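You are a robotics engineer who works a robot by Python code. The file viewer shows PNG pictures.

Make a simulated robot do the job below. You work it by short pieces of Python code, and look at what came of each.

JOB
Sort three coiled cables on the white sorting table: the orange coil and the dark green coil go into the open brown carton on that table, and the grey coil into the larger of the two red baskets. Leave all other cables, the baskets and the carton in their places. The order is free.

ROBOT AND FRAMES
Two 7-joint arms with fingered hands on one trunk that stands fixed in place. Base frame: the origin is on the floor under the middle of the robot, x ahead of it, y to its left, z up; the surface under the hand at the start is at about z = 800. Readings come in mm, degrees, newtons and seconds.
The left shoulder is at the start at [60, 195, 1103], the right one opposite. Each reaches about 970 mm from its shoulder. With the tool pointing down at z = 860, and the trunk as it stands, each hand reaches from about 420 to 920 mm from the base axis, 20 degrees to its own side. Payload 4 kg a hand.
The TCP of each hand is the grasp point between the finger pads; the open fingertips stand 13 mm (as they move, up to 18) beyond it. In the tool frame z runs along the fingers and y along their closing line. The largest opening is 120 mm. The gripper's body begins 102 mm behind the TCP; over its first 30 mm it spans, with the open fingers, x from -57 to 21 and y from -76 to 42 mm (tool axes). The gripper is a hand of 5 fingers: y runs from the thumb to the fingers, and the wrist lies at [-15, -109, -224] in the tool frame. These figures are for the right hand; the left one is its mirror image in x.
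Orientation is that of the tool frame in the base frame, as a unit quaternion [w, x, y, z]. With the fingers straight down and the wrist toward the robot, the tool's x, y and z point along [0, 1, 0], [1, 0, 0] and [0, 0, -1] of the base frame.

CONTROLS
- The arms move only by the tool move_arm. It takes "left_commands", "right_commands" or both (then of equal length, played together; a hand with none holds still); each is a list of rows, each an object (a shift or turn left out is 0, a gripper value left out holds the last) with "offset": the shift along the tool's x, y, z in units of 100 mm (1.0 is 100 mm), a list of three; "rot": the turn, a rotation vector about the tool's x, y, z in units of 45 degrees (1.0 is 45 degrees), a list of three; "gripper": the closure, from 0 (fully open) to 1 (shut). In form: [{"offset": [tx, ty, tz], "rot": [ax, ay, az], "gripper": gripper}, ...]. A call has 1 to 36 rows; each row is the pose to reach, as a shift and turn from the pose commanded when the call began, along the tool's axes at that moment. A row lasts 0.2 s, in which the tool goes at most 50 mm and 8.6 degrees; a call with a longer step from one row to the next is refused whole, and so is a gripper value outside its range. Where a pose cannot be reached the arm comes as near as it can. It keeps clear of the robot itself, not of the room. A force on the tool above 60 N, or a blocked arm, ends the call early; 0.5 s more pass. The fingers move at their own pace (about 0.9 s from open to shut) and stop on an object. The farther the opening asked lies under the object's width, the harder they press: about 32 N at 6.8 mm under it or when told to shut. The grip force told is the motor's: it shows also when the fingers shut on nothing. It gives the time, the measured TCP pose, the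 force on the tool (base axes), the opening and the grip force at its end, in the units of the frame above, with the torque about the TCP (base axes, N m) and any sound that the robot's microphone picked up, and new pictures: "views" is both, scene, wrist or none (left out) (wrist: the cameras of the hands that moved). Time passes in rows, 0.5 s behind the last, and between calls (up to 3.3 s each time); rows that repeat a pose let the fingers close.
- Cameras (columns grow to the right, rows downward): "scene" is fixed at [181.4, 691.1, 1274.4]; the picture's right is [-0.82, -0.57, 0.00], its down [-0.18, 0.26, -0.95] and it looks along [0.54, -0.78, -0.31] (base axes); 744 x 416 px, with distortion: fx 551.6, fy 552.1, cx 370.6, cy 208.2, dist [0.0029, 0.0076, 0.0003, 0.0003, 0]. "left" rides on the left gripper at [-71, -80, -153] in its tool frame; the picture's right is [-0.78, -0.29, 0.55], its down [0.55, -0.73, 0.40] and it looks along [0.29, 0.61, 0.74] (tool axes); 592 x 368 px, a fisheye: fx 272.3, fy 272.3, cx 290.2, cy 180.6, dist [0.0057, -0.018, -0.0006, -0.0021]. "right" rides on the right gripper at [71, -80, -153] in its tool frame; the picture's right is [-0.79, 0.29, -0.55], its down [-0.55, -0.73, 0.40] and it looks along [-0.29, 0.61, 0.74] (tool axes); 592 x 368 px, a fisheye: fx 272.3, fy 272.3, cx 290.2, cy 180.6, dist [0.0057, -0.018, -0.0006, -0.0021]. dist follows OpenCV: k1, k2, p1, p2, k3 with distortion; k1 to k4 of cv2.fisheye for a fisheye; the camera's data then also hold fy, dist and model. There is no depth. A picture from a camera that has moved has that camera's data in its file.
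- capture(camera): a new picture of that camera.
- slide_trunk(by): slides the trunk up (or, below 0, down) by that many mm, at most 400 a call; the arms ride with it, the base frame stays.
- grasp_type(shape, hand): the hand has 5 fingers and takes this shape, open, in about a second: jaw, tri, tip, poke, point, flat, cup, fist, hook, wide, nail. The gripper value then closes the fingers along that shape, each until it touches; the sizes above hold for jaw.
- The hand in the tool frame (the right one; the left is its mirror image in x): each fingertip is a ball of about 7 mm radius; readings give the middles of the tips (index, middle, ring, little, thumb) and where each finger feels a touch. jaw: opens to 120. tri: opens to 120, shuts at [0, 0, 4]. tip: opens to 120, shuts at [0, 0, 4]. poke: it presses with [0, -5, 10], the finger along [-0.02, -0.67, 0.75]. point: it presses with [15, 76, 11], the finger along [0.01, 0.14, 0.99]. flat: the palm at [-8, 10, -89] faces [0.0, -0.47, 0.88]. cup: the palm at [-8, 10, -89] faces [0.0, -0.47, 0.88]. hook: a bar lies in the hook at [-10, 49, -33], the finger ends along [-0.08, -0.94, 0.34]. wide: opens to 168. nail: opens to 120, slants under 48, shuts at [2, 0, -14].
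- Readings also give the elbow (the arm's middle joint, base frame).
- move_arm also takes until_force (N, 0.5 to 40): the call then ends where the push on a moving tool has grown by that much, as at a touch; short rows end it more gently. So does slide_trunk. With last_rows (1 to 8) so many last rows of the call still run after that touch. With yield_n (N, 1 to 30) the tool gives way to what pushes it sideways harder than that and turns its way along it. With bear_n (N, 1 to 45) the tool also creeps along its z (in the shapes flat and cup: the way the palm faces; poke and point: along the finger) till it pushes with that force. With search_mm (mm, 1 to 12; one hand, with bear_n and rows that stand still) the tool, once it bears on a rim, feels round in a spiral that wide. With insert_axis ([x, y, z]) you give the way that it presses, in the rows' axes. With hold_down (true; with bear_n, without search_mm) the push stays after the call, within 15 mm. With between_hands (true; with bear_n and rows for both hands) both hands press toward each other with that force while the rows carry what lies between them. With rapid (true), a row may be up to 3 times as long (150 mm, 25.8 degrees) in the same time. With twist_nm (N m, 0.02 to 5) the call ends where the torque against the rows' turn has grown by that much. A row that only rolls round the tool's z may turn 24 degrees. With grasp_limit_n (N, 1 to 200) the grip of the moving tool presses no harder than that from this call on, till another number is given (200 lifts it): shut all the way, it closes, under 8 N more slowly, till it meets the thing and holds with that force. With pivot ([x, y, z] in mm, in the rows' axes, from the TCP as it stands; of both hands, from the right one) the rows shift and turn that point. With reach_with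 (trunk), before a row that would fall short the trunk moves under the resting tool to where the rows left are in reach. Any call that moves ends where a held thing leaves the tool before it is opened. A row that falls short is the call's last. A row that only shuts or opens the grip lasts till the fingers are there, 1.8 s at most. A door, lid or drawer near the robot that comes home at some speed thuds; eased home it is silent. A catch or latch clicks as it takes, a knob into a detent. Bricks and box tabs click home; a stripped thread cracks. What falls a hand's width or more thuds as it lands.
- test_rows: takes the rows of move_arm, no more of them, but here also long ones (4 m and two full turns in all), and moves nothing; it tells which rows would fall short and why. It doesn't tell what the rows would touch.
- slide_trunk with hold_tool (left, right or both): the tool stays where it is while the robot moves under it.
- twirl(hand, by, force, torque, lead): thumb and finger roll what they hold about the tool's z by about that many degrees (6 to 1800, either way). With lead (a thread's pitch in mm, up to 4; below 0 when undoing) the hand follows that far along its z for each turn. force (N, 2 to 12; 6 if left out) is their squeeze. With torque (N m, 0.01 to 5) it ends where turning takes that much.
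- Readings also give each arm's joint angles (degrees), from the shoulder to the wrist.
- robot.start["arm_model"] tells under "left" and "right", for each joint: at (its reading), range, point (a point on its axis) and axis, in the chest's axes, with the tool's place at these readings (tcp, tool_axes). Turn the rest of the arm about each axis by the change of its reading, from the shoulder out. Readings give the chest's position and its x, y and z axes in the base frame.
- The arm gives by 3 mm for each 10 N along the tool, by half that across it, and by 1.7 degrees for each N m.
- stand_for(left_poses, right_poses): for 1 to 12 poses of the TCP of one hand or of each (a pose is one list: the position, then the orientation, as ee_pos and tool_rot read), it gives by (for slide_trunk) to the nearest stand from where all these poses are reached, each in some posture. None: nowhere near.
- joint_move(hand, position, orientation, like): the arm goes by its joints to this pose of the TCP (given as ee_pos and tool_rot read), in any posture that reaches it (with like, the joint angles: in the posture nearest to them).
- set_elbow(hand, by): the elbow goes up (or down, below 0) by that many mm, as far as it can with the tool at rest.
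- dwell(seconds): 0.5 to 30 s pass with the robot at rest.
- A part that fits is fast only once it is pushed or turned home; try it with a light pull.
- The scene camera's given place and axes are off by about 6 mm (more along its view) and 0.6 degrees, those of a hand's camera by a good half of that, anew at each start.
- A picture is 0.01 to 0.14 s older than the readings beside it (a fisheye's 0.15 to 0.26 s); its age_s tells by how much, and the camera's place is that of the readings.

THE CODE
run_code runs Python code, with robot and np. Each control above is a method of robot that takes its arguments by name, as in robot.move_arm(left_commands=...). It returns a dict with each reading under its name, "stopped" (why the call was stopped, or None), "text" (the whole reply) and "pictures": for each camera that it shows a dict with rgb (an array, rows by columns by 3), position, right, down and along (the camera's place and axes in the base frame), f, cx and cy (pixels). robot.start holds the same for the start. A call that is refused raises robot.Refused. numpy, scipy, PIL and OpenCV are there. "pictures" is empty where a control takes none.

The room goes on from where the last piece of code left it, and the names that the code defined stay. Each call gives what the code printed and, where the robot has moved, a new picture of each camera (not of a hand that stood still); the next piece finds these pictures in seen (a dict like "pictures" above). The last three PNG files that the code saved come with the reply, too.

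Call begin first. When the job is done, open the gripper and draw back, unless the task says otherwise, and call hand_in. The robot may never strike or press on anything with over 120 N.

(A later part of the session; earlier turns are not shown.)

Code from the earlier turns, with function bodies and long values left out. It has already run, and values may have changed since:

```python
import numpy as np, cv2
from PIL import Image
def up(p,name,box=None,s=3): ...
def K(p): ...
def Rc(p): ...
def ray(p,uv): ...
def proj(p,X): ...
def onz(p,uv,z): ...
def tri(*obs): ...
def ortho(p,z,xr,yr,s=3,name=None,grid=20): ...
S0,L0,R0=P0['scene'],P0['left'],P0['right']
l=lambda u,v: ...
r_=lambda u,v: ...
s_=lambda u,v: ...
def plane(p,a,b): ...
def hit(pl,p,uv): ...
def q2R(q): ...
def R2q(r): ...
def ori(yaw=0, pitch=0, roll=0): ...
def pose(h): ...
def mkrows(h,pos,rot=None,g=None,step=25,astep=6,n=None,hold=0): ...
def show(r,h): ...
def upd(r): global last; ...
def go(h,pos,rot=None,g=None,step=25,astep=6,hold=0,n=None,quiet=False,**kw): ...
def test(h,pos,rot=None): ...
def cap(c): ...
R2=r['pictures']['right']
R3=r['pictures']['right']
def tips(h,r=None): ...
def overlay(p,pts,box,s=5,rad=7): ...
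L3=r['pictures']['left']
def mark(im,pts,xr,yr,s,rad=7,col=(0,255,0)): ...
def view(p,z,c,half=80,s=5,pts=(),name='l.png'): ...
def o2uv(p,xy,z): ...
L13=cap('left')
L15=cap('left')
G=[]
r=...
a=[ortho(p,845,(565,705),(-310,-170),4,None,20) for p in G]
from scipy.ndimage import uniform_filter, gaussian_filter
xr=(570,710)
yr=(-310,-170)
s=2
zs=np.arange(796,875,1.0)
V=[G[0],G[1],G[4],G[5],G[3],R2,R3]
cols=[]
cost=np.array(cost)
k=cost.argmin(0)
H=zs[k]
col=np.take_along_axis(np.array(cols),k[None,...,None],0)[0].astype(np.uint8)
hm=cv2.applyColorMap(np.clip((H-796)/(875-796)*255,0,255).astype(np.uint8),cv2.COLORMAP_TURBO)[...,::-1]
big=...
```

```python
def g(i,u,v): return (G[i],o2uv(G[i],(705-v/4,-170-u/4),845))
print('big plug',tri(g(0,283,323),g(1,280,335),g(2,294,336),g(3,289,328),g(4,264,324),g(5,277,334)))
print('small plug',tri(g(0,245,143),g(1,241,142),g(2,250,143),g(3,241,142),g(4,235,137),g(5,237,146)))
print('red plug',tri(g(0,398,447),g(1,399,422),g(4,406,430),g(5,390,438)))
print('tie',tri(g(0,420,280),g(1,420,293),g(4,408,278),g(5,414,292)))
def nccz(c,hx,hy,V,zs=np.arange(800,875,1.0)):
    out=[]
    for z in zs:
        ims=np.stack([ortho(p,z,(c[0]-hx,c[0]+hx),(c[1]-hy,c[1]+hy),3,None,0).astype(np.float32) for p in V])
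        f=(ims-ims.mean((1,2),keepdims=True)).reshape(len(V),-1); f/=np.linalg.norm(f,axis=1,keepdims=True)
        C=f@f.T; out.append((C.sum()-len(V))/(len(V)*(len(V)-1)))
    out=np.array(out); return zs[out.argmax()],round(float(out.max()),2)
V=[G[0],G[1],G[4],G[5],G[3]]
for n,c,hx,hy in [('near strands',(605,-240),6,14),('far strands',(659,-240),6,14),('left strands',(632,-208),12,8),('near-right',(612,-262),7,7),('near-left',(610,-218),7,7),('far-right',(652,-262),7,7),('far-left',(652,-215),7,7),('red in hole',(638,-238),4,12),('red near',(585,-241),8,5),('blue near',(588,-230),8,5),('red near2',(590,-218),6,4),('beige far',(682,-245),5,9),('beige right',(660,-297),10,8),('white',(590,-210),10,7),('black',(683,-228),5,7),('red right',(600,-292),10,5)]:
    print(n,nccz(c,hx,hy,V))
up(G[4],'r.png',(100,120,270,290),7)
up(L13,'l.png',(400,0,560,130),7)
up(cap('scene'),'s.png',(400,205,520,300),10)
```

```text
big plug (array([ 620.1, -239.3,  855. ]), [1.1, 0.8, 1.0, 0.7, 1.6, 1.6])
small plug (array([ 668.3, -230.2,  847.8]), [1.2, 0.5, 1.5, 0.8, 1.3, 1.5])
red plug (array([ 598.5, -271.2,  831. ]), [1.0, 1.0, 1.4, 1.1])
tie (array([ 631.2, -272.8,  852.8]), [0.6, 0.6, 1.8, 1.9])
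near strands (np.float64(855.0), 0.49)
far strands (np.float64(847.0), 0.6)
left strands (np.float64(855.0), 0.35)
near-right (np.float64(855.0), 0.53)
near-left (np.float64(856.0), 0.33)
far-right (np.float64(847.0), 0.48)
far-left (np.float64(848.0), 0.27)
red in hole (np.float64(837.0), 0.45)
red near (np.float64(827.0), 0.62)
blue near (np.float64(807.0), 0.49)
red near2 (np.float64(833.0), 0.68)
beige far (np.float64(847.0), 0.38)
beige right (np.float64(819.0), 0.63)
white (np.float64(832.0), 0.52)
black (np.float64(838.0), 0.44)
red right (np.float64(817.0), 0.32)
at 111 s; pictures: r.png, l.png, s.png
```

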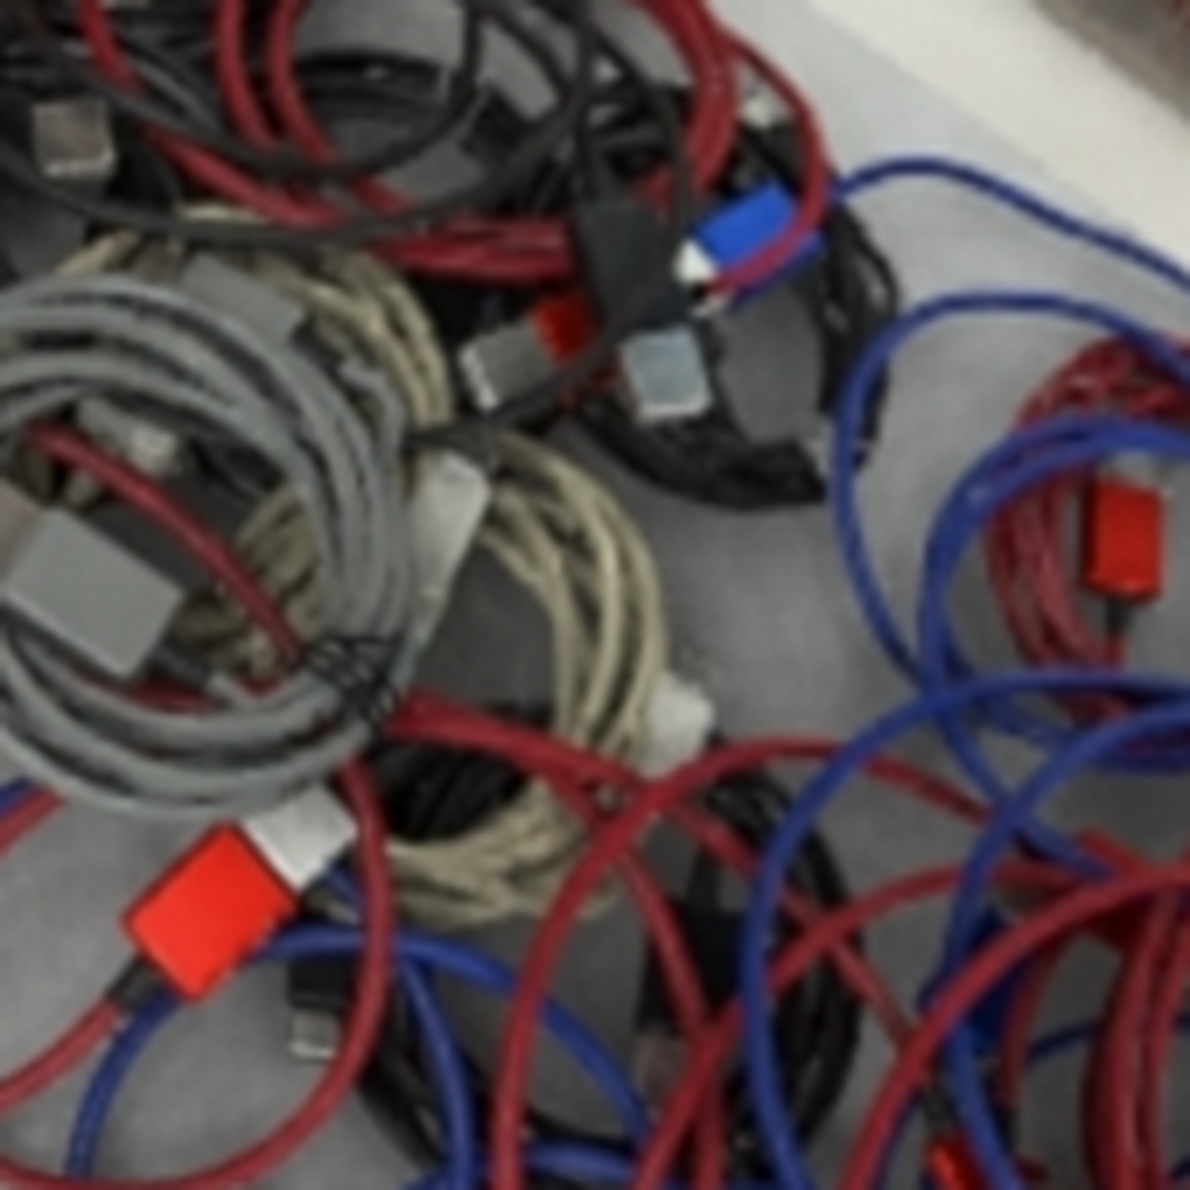

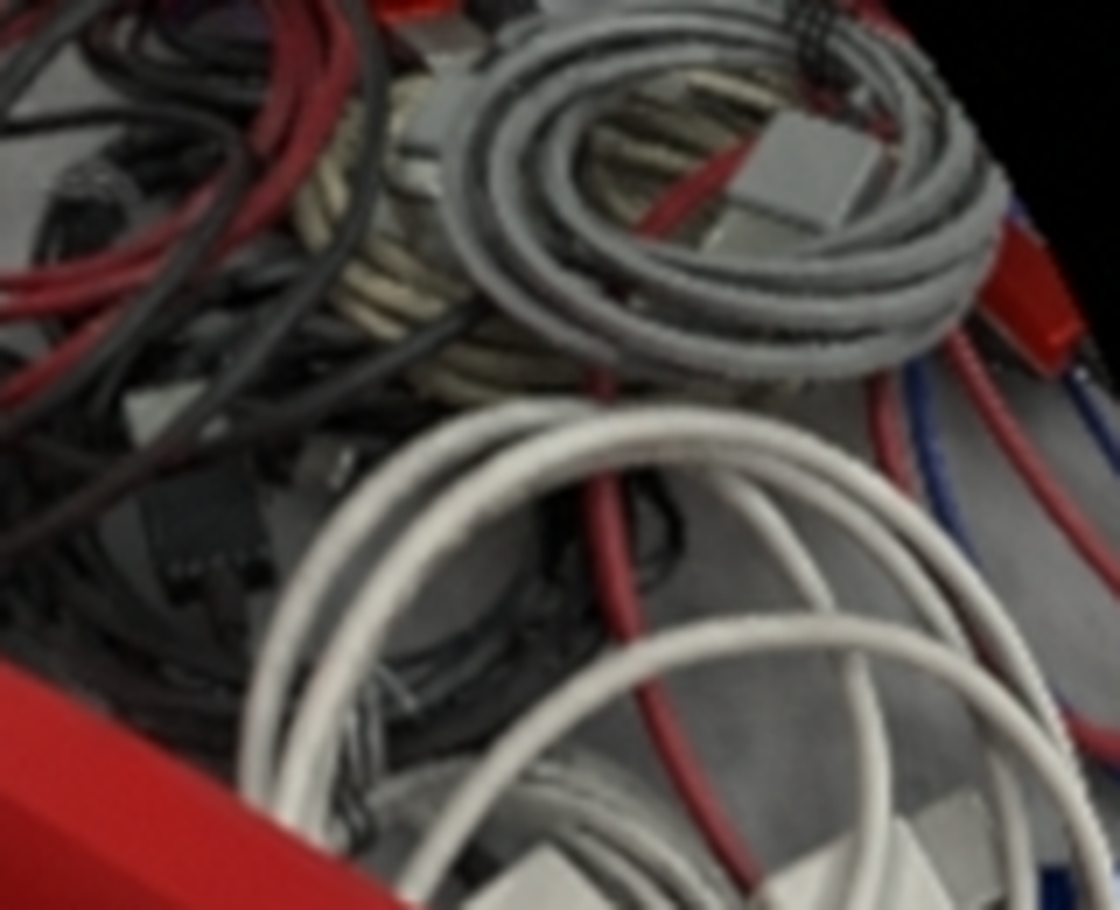

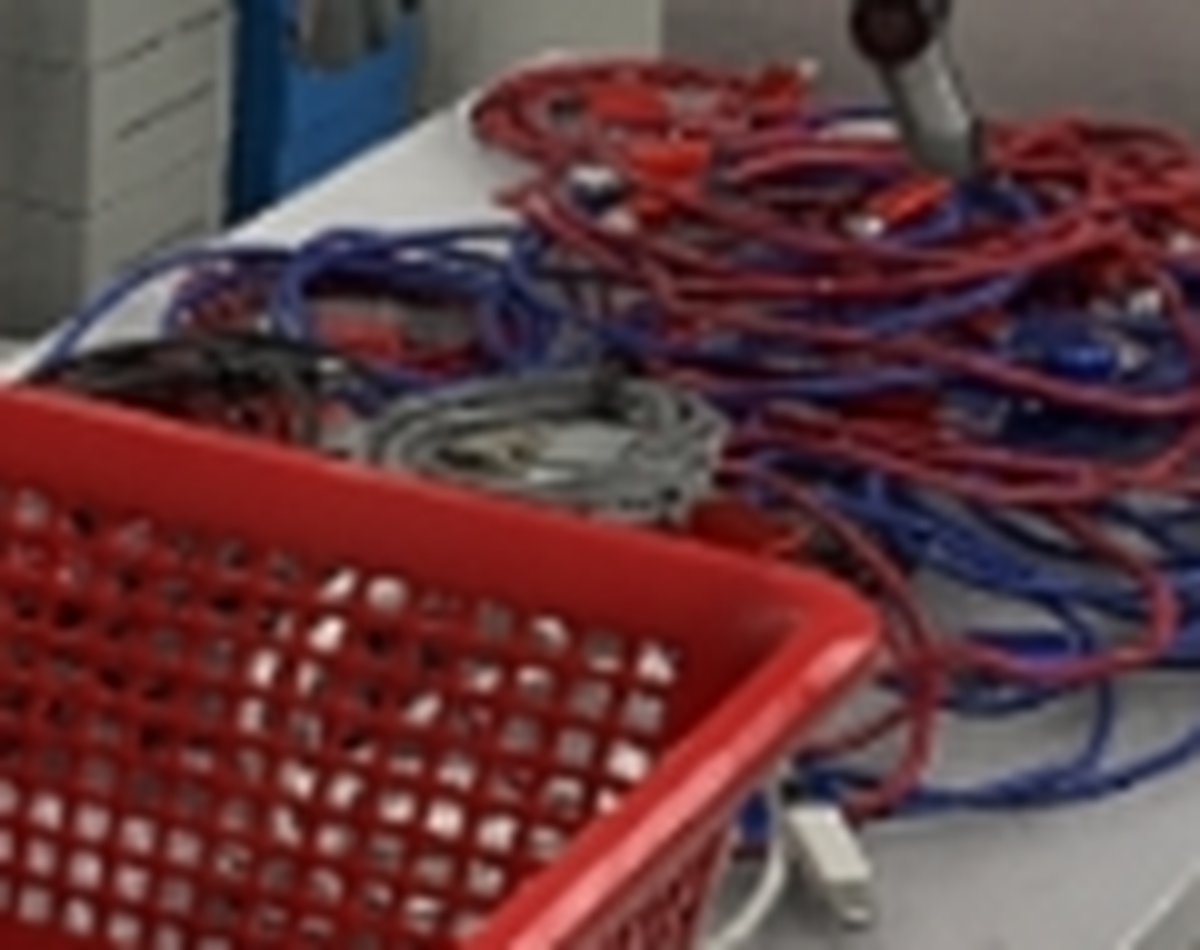

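```python
test('right',[632,-240,853],ori(-20)); test('right',[640,10,820],ori(0))
r=go('right',[632,-240,915],ori(-20),g=0.27,step=12,hold=3)
r=go('right',[632,-240,882],ori(-20),step=6,hold=2,until_force=3)
print(r['right_joint angles'],r['right_elbow']); print(tips('right').round(1))
R5=cap('right')
view(R5,851,(632,-240),80,6,tips('right'),'r.png')
```

```text
every row is in reach
right fingertips at the last pose, as now bent (base frame): [[699.0, -256.0, 848.0], [693.0, -272.0, 848.0], [689.0, -289.0, 853.0], [684.0, -303.0, 871.0], [571.0, -216.0, 850.0]]
every row is in reach
right fingertips at the last pose, as now bent (base frame): [[710.0, 17.0, 814.0], [710.0, 0.0, 814.0], [711.0, -17.0, 819.0], [711.0, -32.0, 837.0], [576.0, 11.0, 816.0]]
right pos [634.2, -238.3, 912.7] q [0.0, 0.818, 0.575, 0.001] F [-0.2, 0.2, 0.1] w 86.8 gf 0.1 stopped None
right pos [632.4, -239.9, 882.3] q [0.003, 0.82, 0.572, 0.001] F [0.5, -0.2, 0.1] w 86.8 gf 0.0 stopped None
[-46.3, 54.2, -55.2, 116.7, -26.2, -6.8, 58.6] [287.9, -77.1, 1352.3]
[[ 681.9 -252.3  877.7]
 [ 676.5 -267.5  877. ]
 [ 671.7 -282.4  882. ]
 [ 668.3 -297.7  897.6]
 [ 583.8 -221.7  877.1]]
at 115 s; pictures: scene, right, r.png
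```

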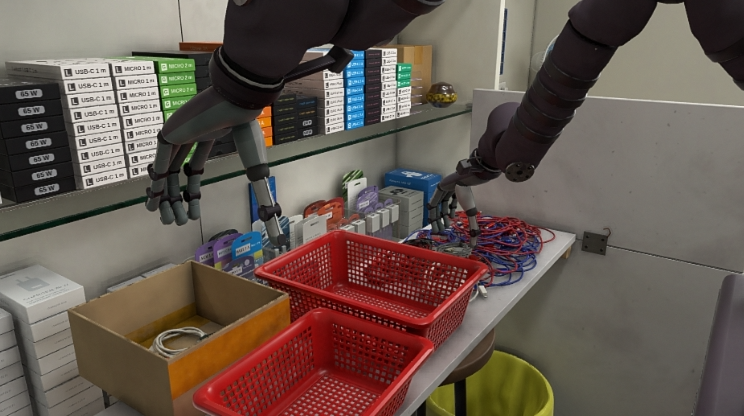

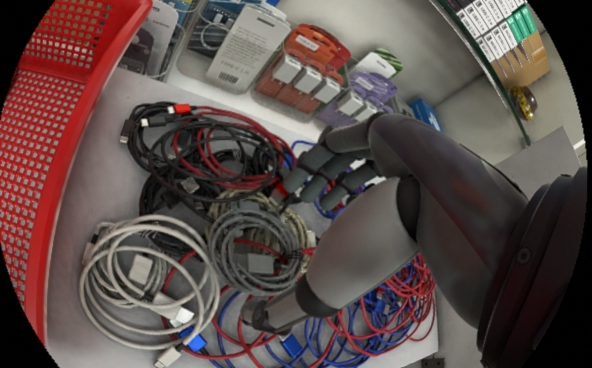

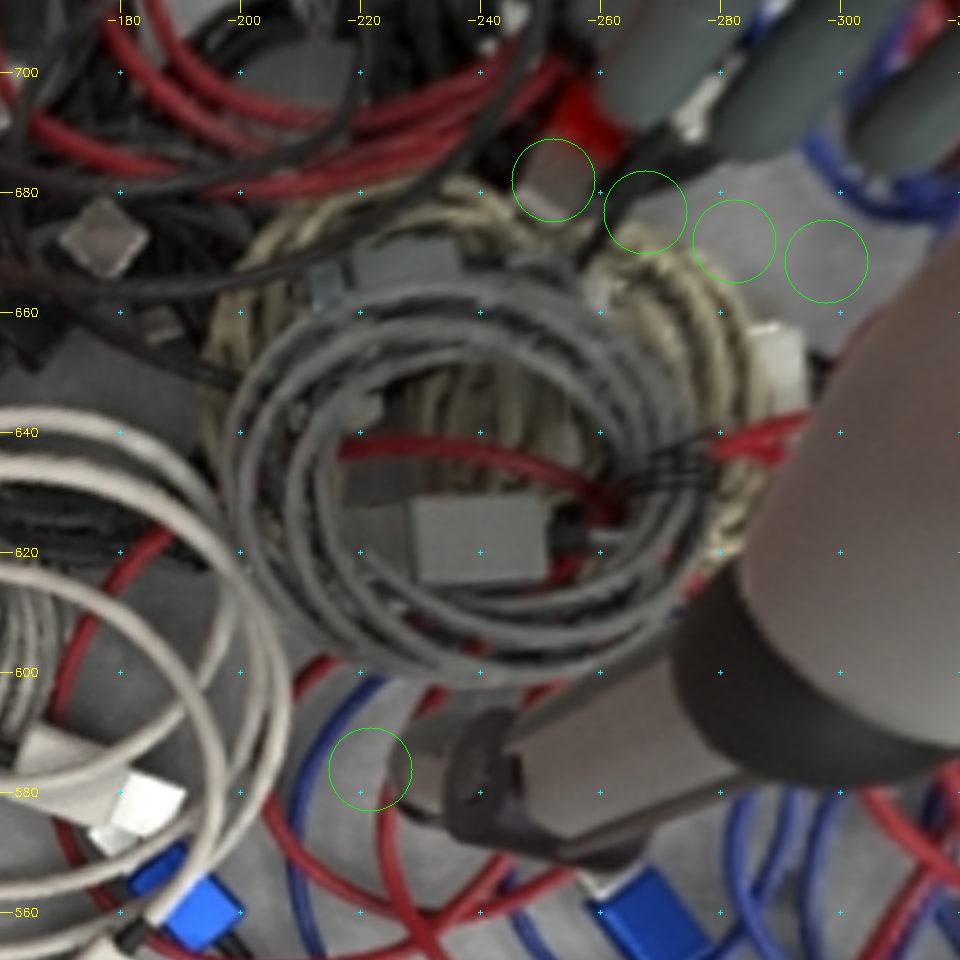

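```python
r=go('right',[632.5,-239,864],ori(-20),step=4,hold=1,until_force=2.5)
if r['stopped'] is None:
    r=go('right',[632.5,-239,853.5],ori(-20),step=1.5,hold=2,until_force=2)
print(tips('right').round(1))
R6=cap('right')
up(R6,'r.png',(170,120,400,368),4.5)
up(cap('scene'),'s.png',(400,190,520,290),9)
```

```text
right pos [632.1, -238.7, 865.0] q [0.0, 0.82, 0.572, 0.0] F [0.7, 0.1, 0.4] w 86.8 gf 0.1 stopped None
right pos [631.5, -241.8, 854.9] q [0.0, 0.818, 0.576, -0.001] F [0.0, 0.7, -0.3] w 86.8 gf 0.1 stopped None
[[ 681.1 -253.7  849.9]
 [ 675.8 -269.   849.3]
 [ 671.2 -284.   854.2]
 [ 668.1 -299.4  869.8]
 [ 582.7 -224.   850.1]]
at 118 s; pictures: scene, right, r.png, s.png
```

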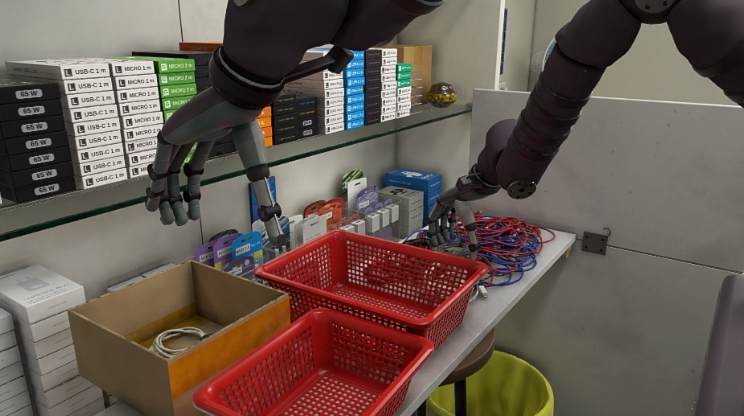

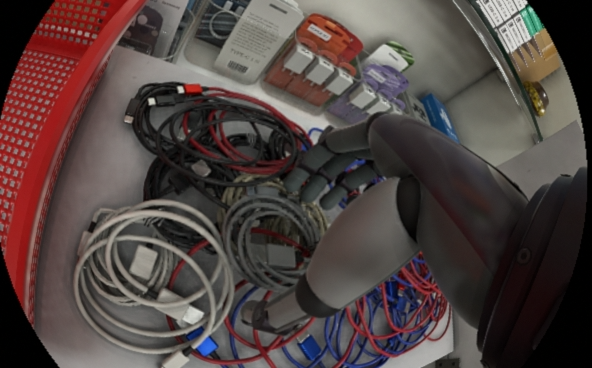

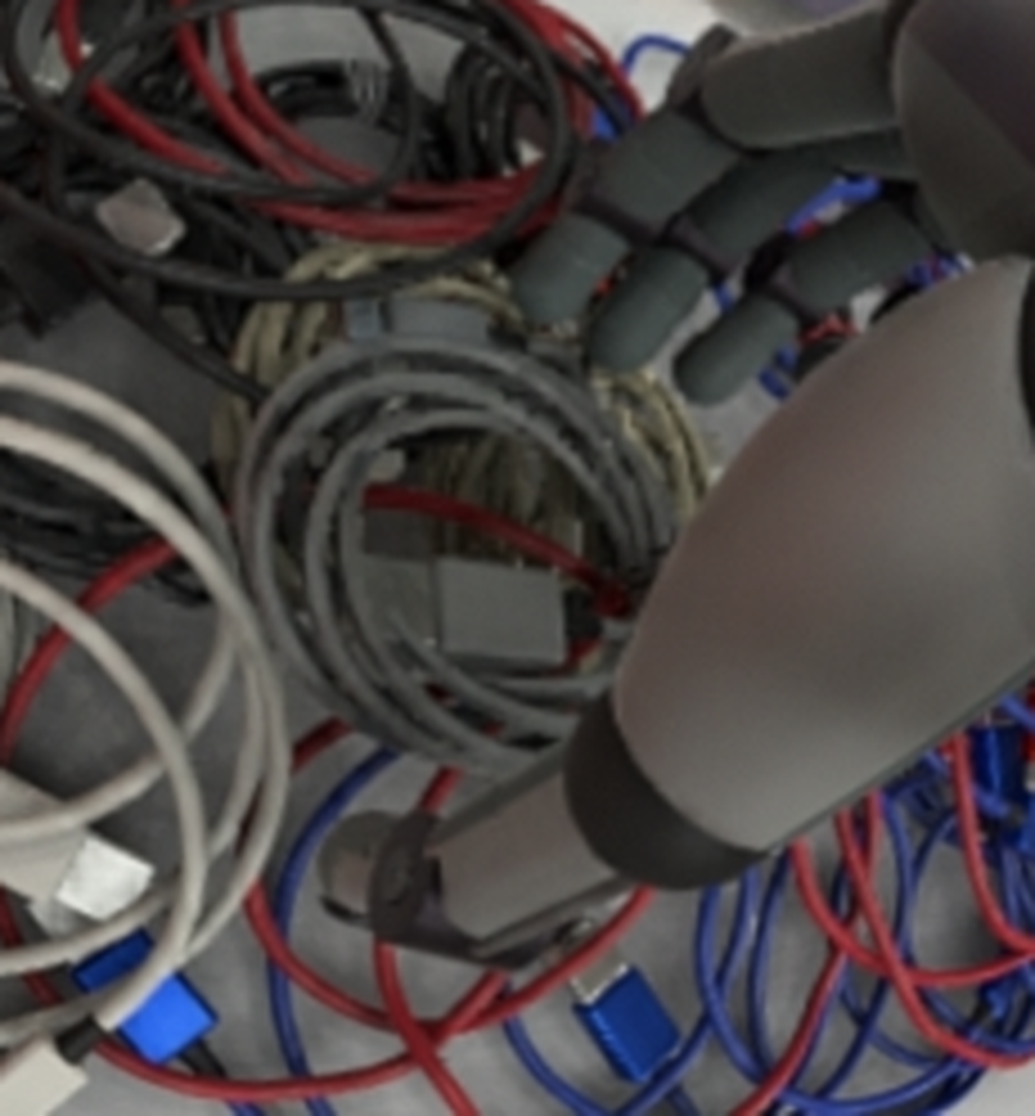

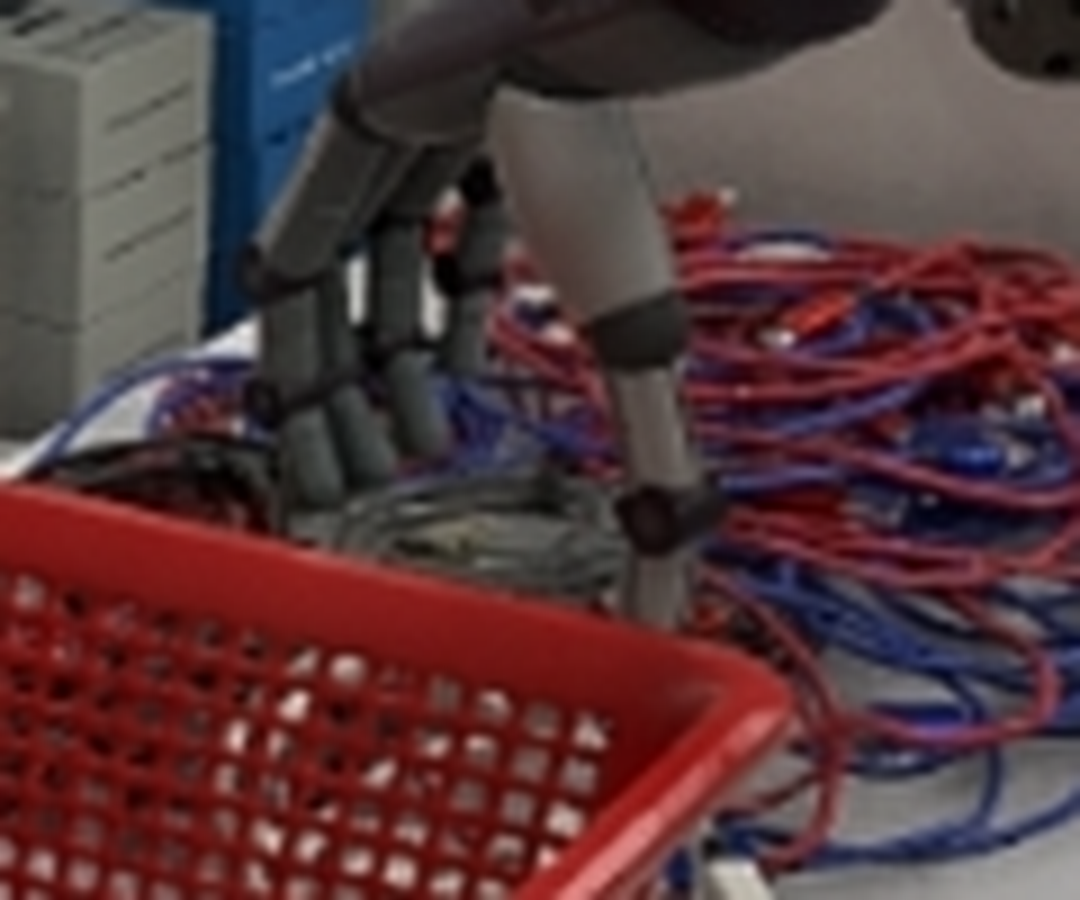

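```python
r=go('right',[632,-239,851],ori(-20),step=1,hold=2,until_force=2)
print(tips('right').round(1))
R7=cap('right')
view(R7,848,(632,-240),80,6,tips('right'),'r.png')
up(cap('scene'),'s.png',(400,190,520,290),9)
```

```text
right pos [632.5, -237.4, 850.6] q [0.002, 0.82, 0.572, -0.001] F [0.1, -0.8, 1.5] w 86.9 gf 0.0 stopped stopped in row 7 (right hand): the force on the tool changed by as much as was asked; the commanded pose now lies on the row's line, as far along as the tool got
[[ 682.  -249.8  845.8]
 [ 676.5 -265.4  847.3]
 [ 671.8 -279.9  850.1]
 [ 668.5 -295.2  865.8]
 [ 583.9 -219.2  845.6]]
at 120 s; pictures: scene, right, r.png, s.png
```

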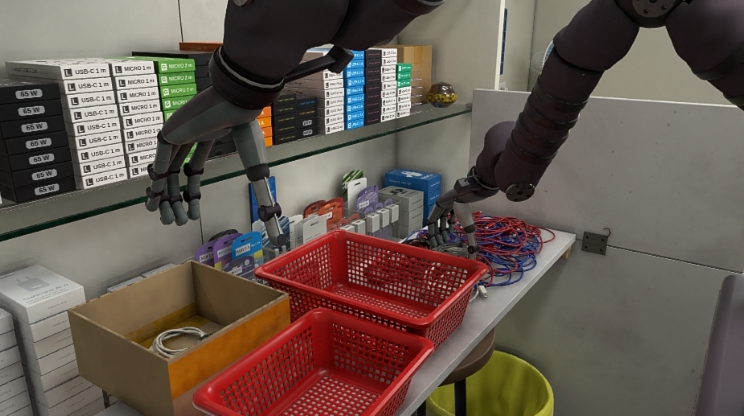

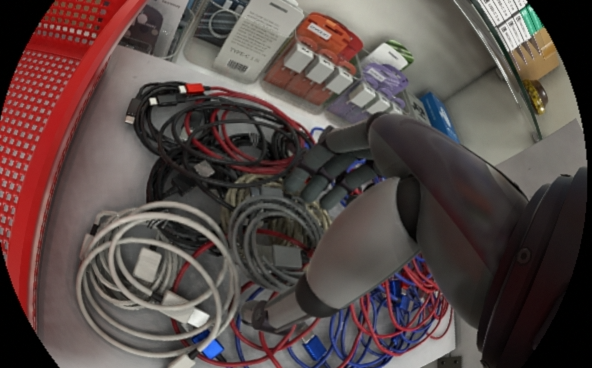

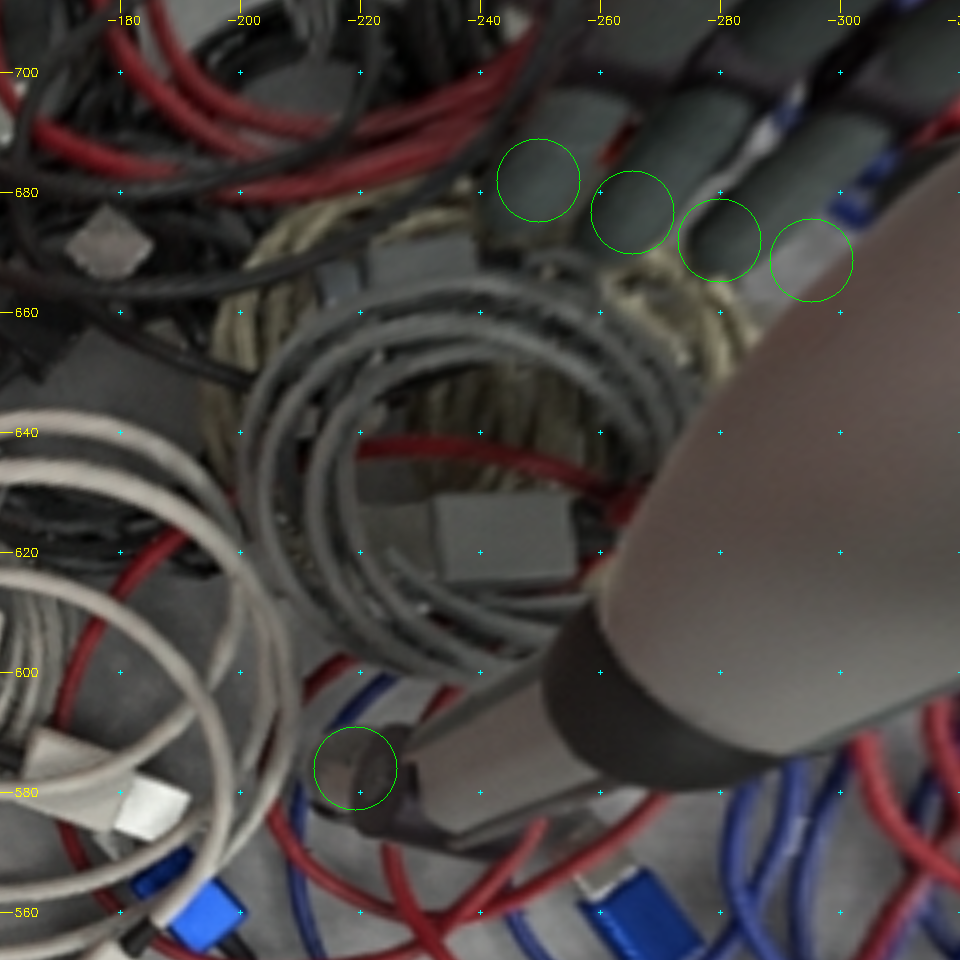

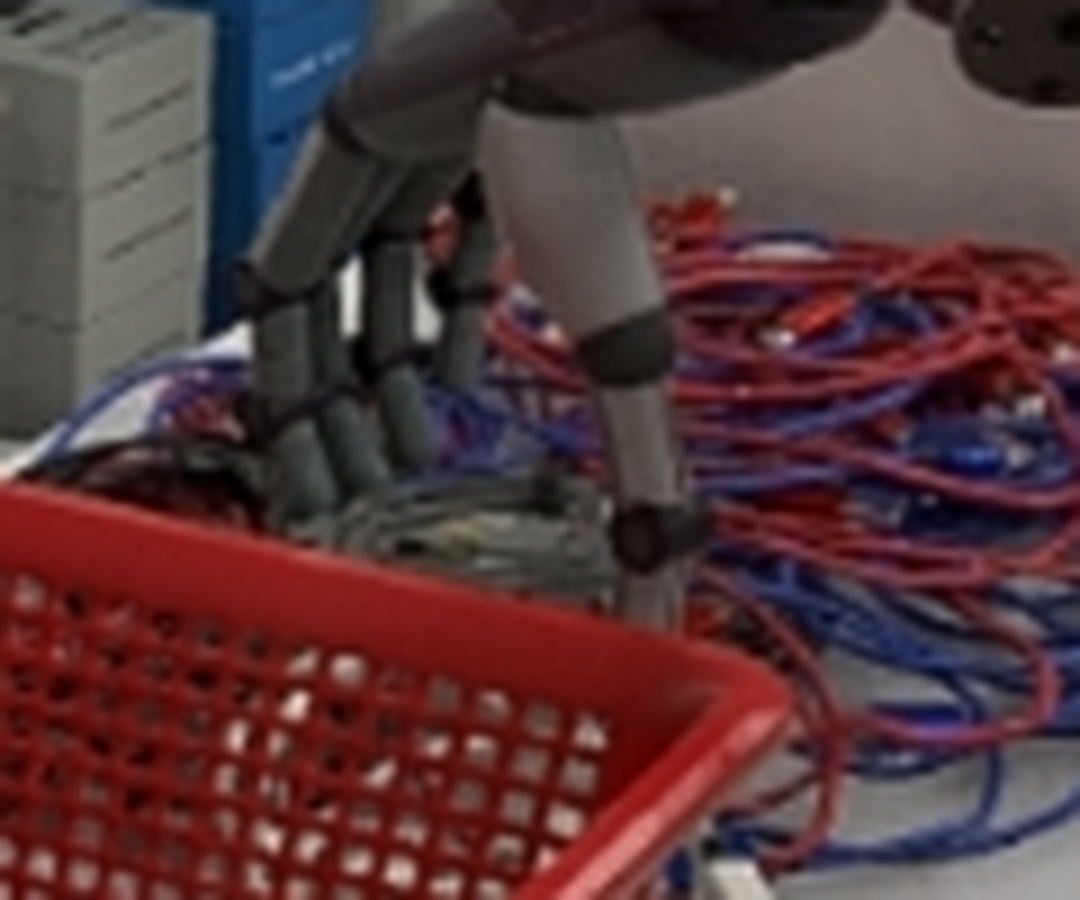

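```python
r=go('right',[632.5,-238.5,851.5],ori(-20),n=2,hold=1)
r=upd(robot.move_arm(right_commands=[{'gripper':g} for g in (0.31,0.34,0.37,0.40,0.43,0.47,0.52,0.58,0.58,0.58)],grasp_limit_n=10)); show(r,'right')
print(r['right_fingertips'])
R8=cap('right')
up(R8,'r.png',(170,120,400,368),4.5)
```

```text
right pos [632.7, -238.9, 853.4] q [0.001, 0.82, 0.572, -0.002] F [-0.5, -0.6, -0.1] w 86.7 gf 0.0 stopped None
right pos [632.8, -239.2, 853.7] q [0.001, 0.82, 0.572, -0.002] F [-0.3, 0.7, 0.3] w 66.7 gf 9.9 stopped None
    right_touch [[4.7, 34.8, 5.6], [-10.4, 37.9, 3.8], [-24.5, 32.6, 0.9], None, [-0.9, -34.9, 0.9]]
[[5.9, 41.2, 5.0], [-11.6, 43.0, 4.9], [-27.0, 38.4, -0.1], [-41.5, 38.5, -15.0], [0.3, -38.0, 4.3]]
at 124 s; pictures: scene, right, r.png
```

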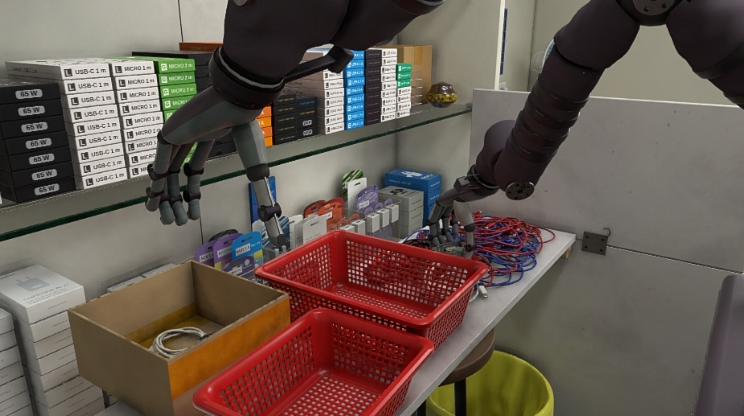

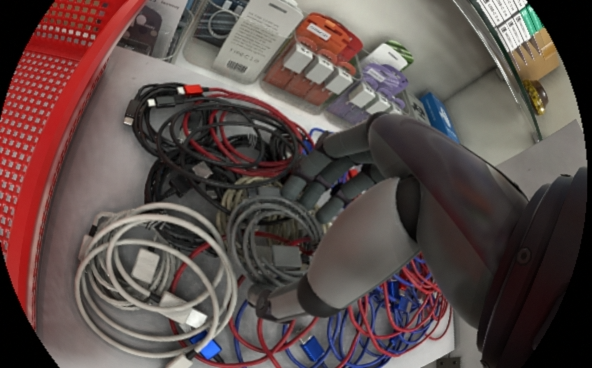

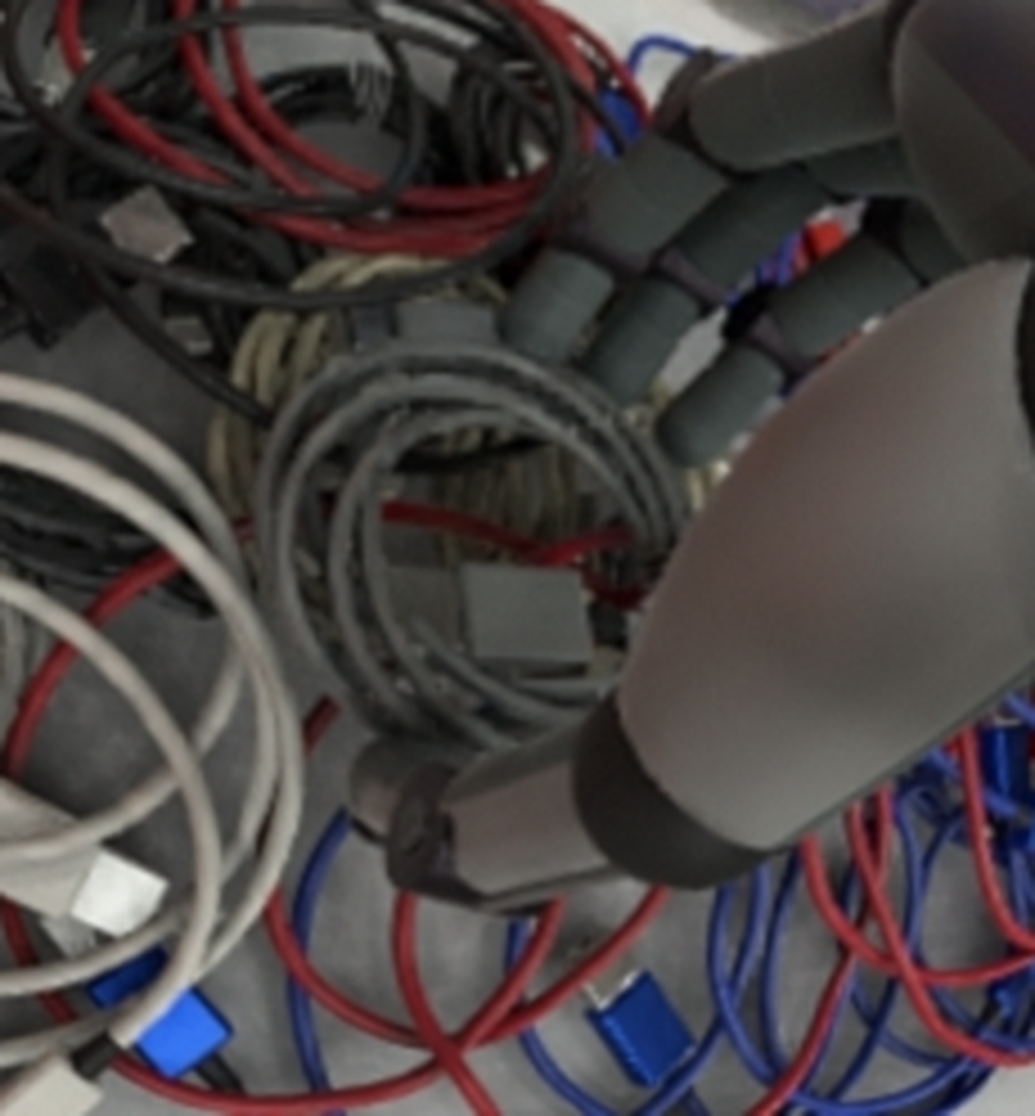

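```python
r=go('right',[632.5,-239,880],ori(-20),step=3,hold=3)
print(r.get('right_mean force'))
R9=cap('right')
up(R9,'r.png',(170,120,400,368),4.5)
up(cap('scene'),'s.png',(400,190,520,290),9)
```

```text
right pos [633.3, -238.2, 876.7] q [-0.001, 0.818, 0.576, 0.002] F [0.1, 0.3, 0.1] w 66.5 gf 9.8 stopped None
    right_touch [[5.3, 35.6, 5.1], [-10.2, 36.5, 4.4], [-24.4, 32.8, 0.7], None, [-1.4, -34.6, 1.3]]
[-0.06, 0.25, -0.24]
at 127 s; pictures: scene, right, r.png, s.png
```

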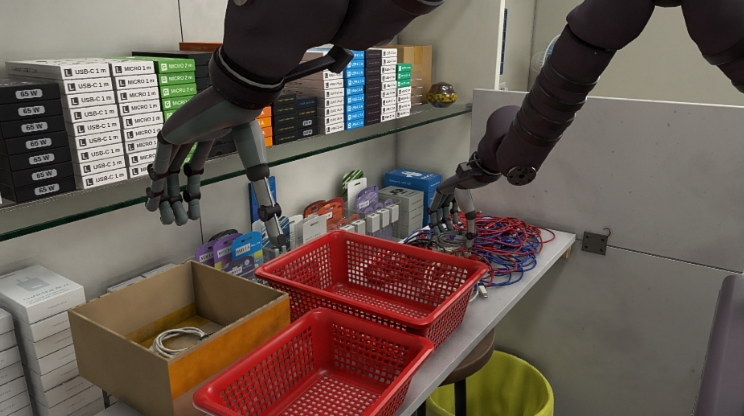

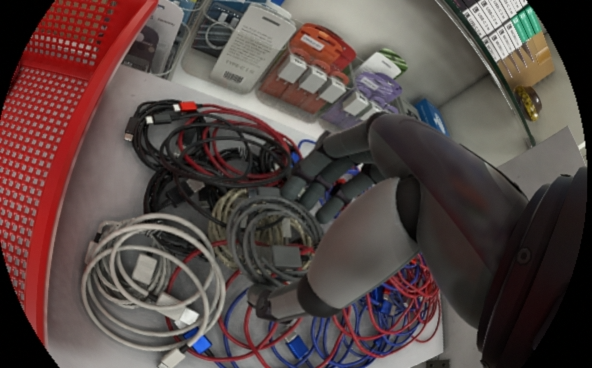

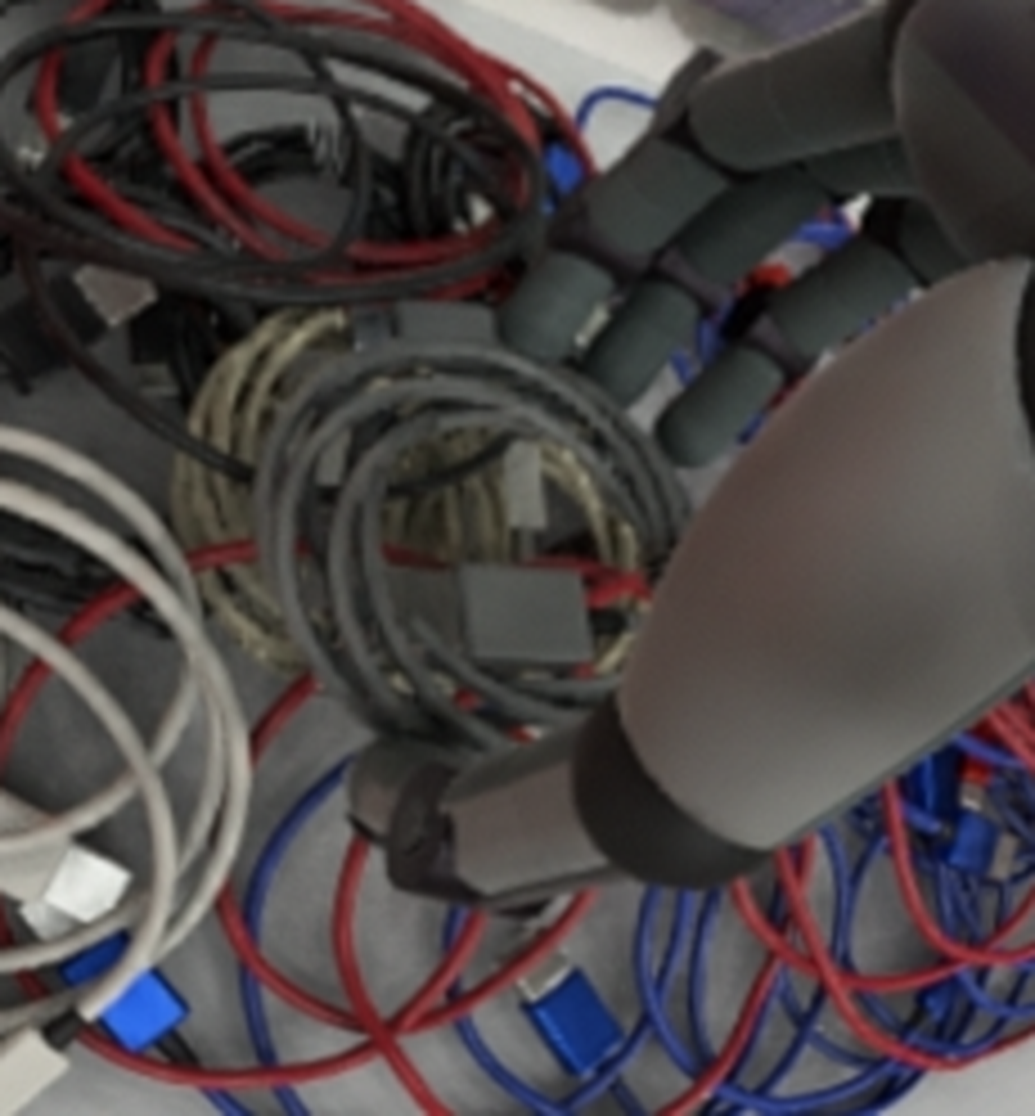

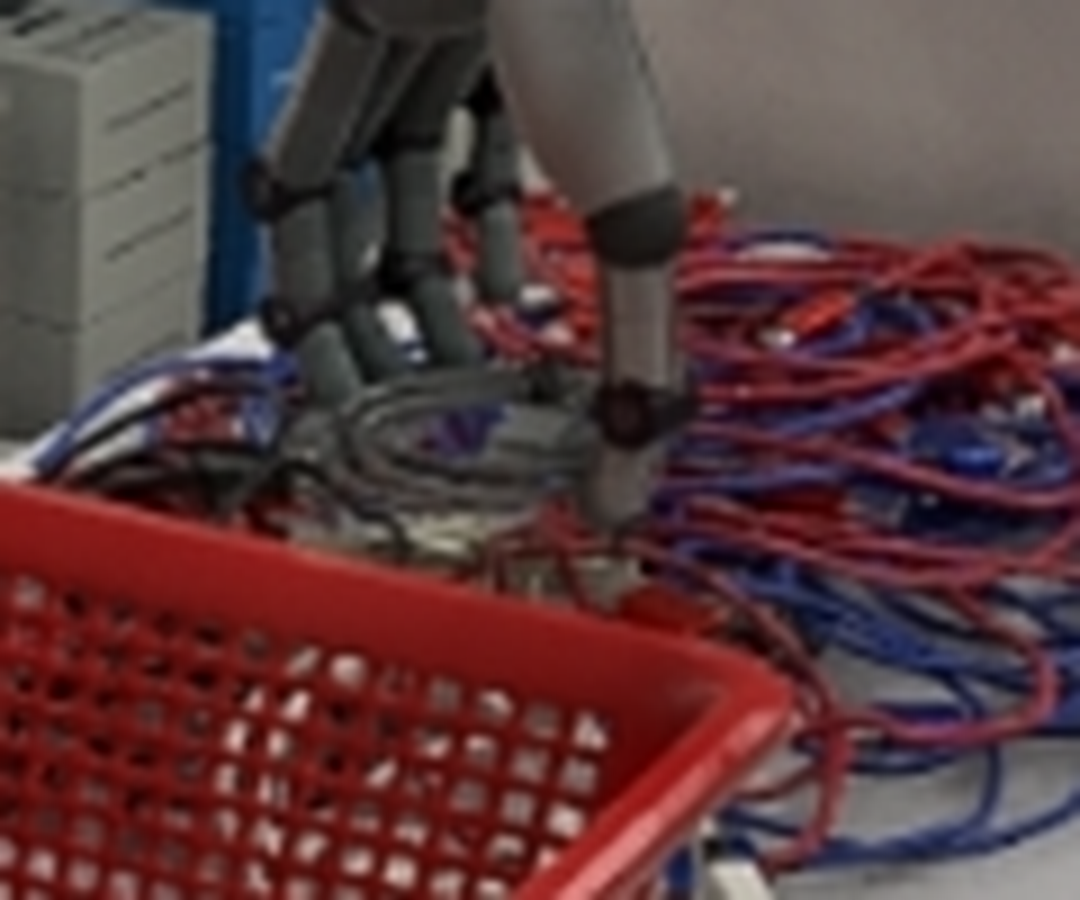

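```python
S2=cap('scene'); R10=cap('right')
box=(110,70,350,250)
Image.fromarray(np.vstack([np.hstack([np.array(Image.fromarray((255*(p['rgb']/255.)**0.6).astype(np.uint8)).crop(box).resize((840,630),Image.LANCZOS)) for p in ps]) for ps in ((R5,R7),(R8,R10))])).save('r.png')
Image.fromarray(np.vstack([np.array(Image.fromarray((255*(p['rgb']/255.)**0.65).astype(np.uint8)).crop((360,210,500,300)).resize((1120,720),Image.BICUBIC)) for p in (S0,S2)])).save('s.png')
```

```text
at 127 s; pictures: r.png, s.png
```

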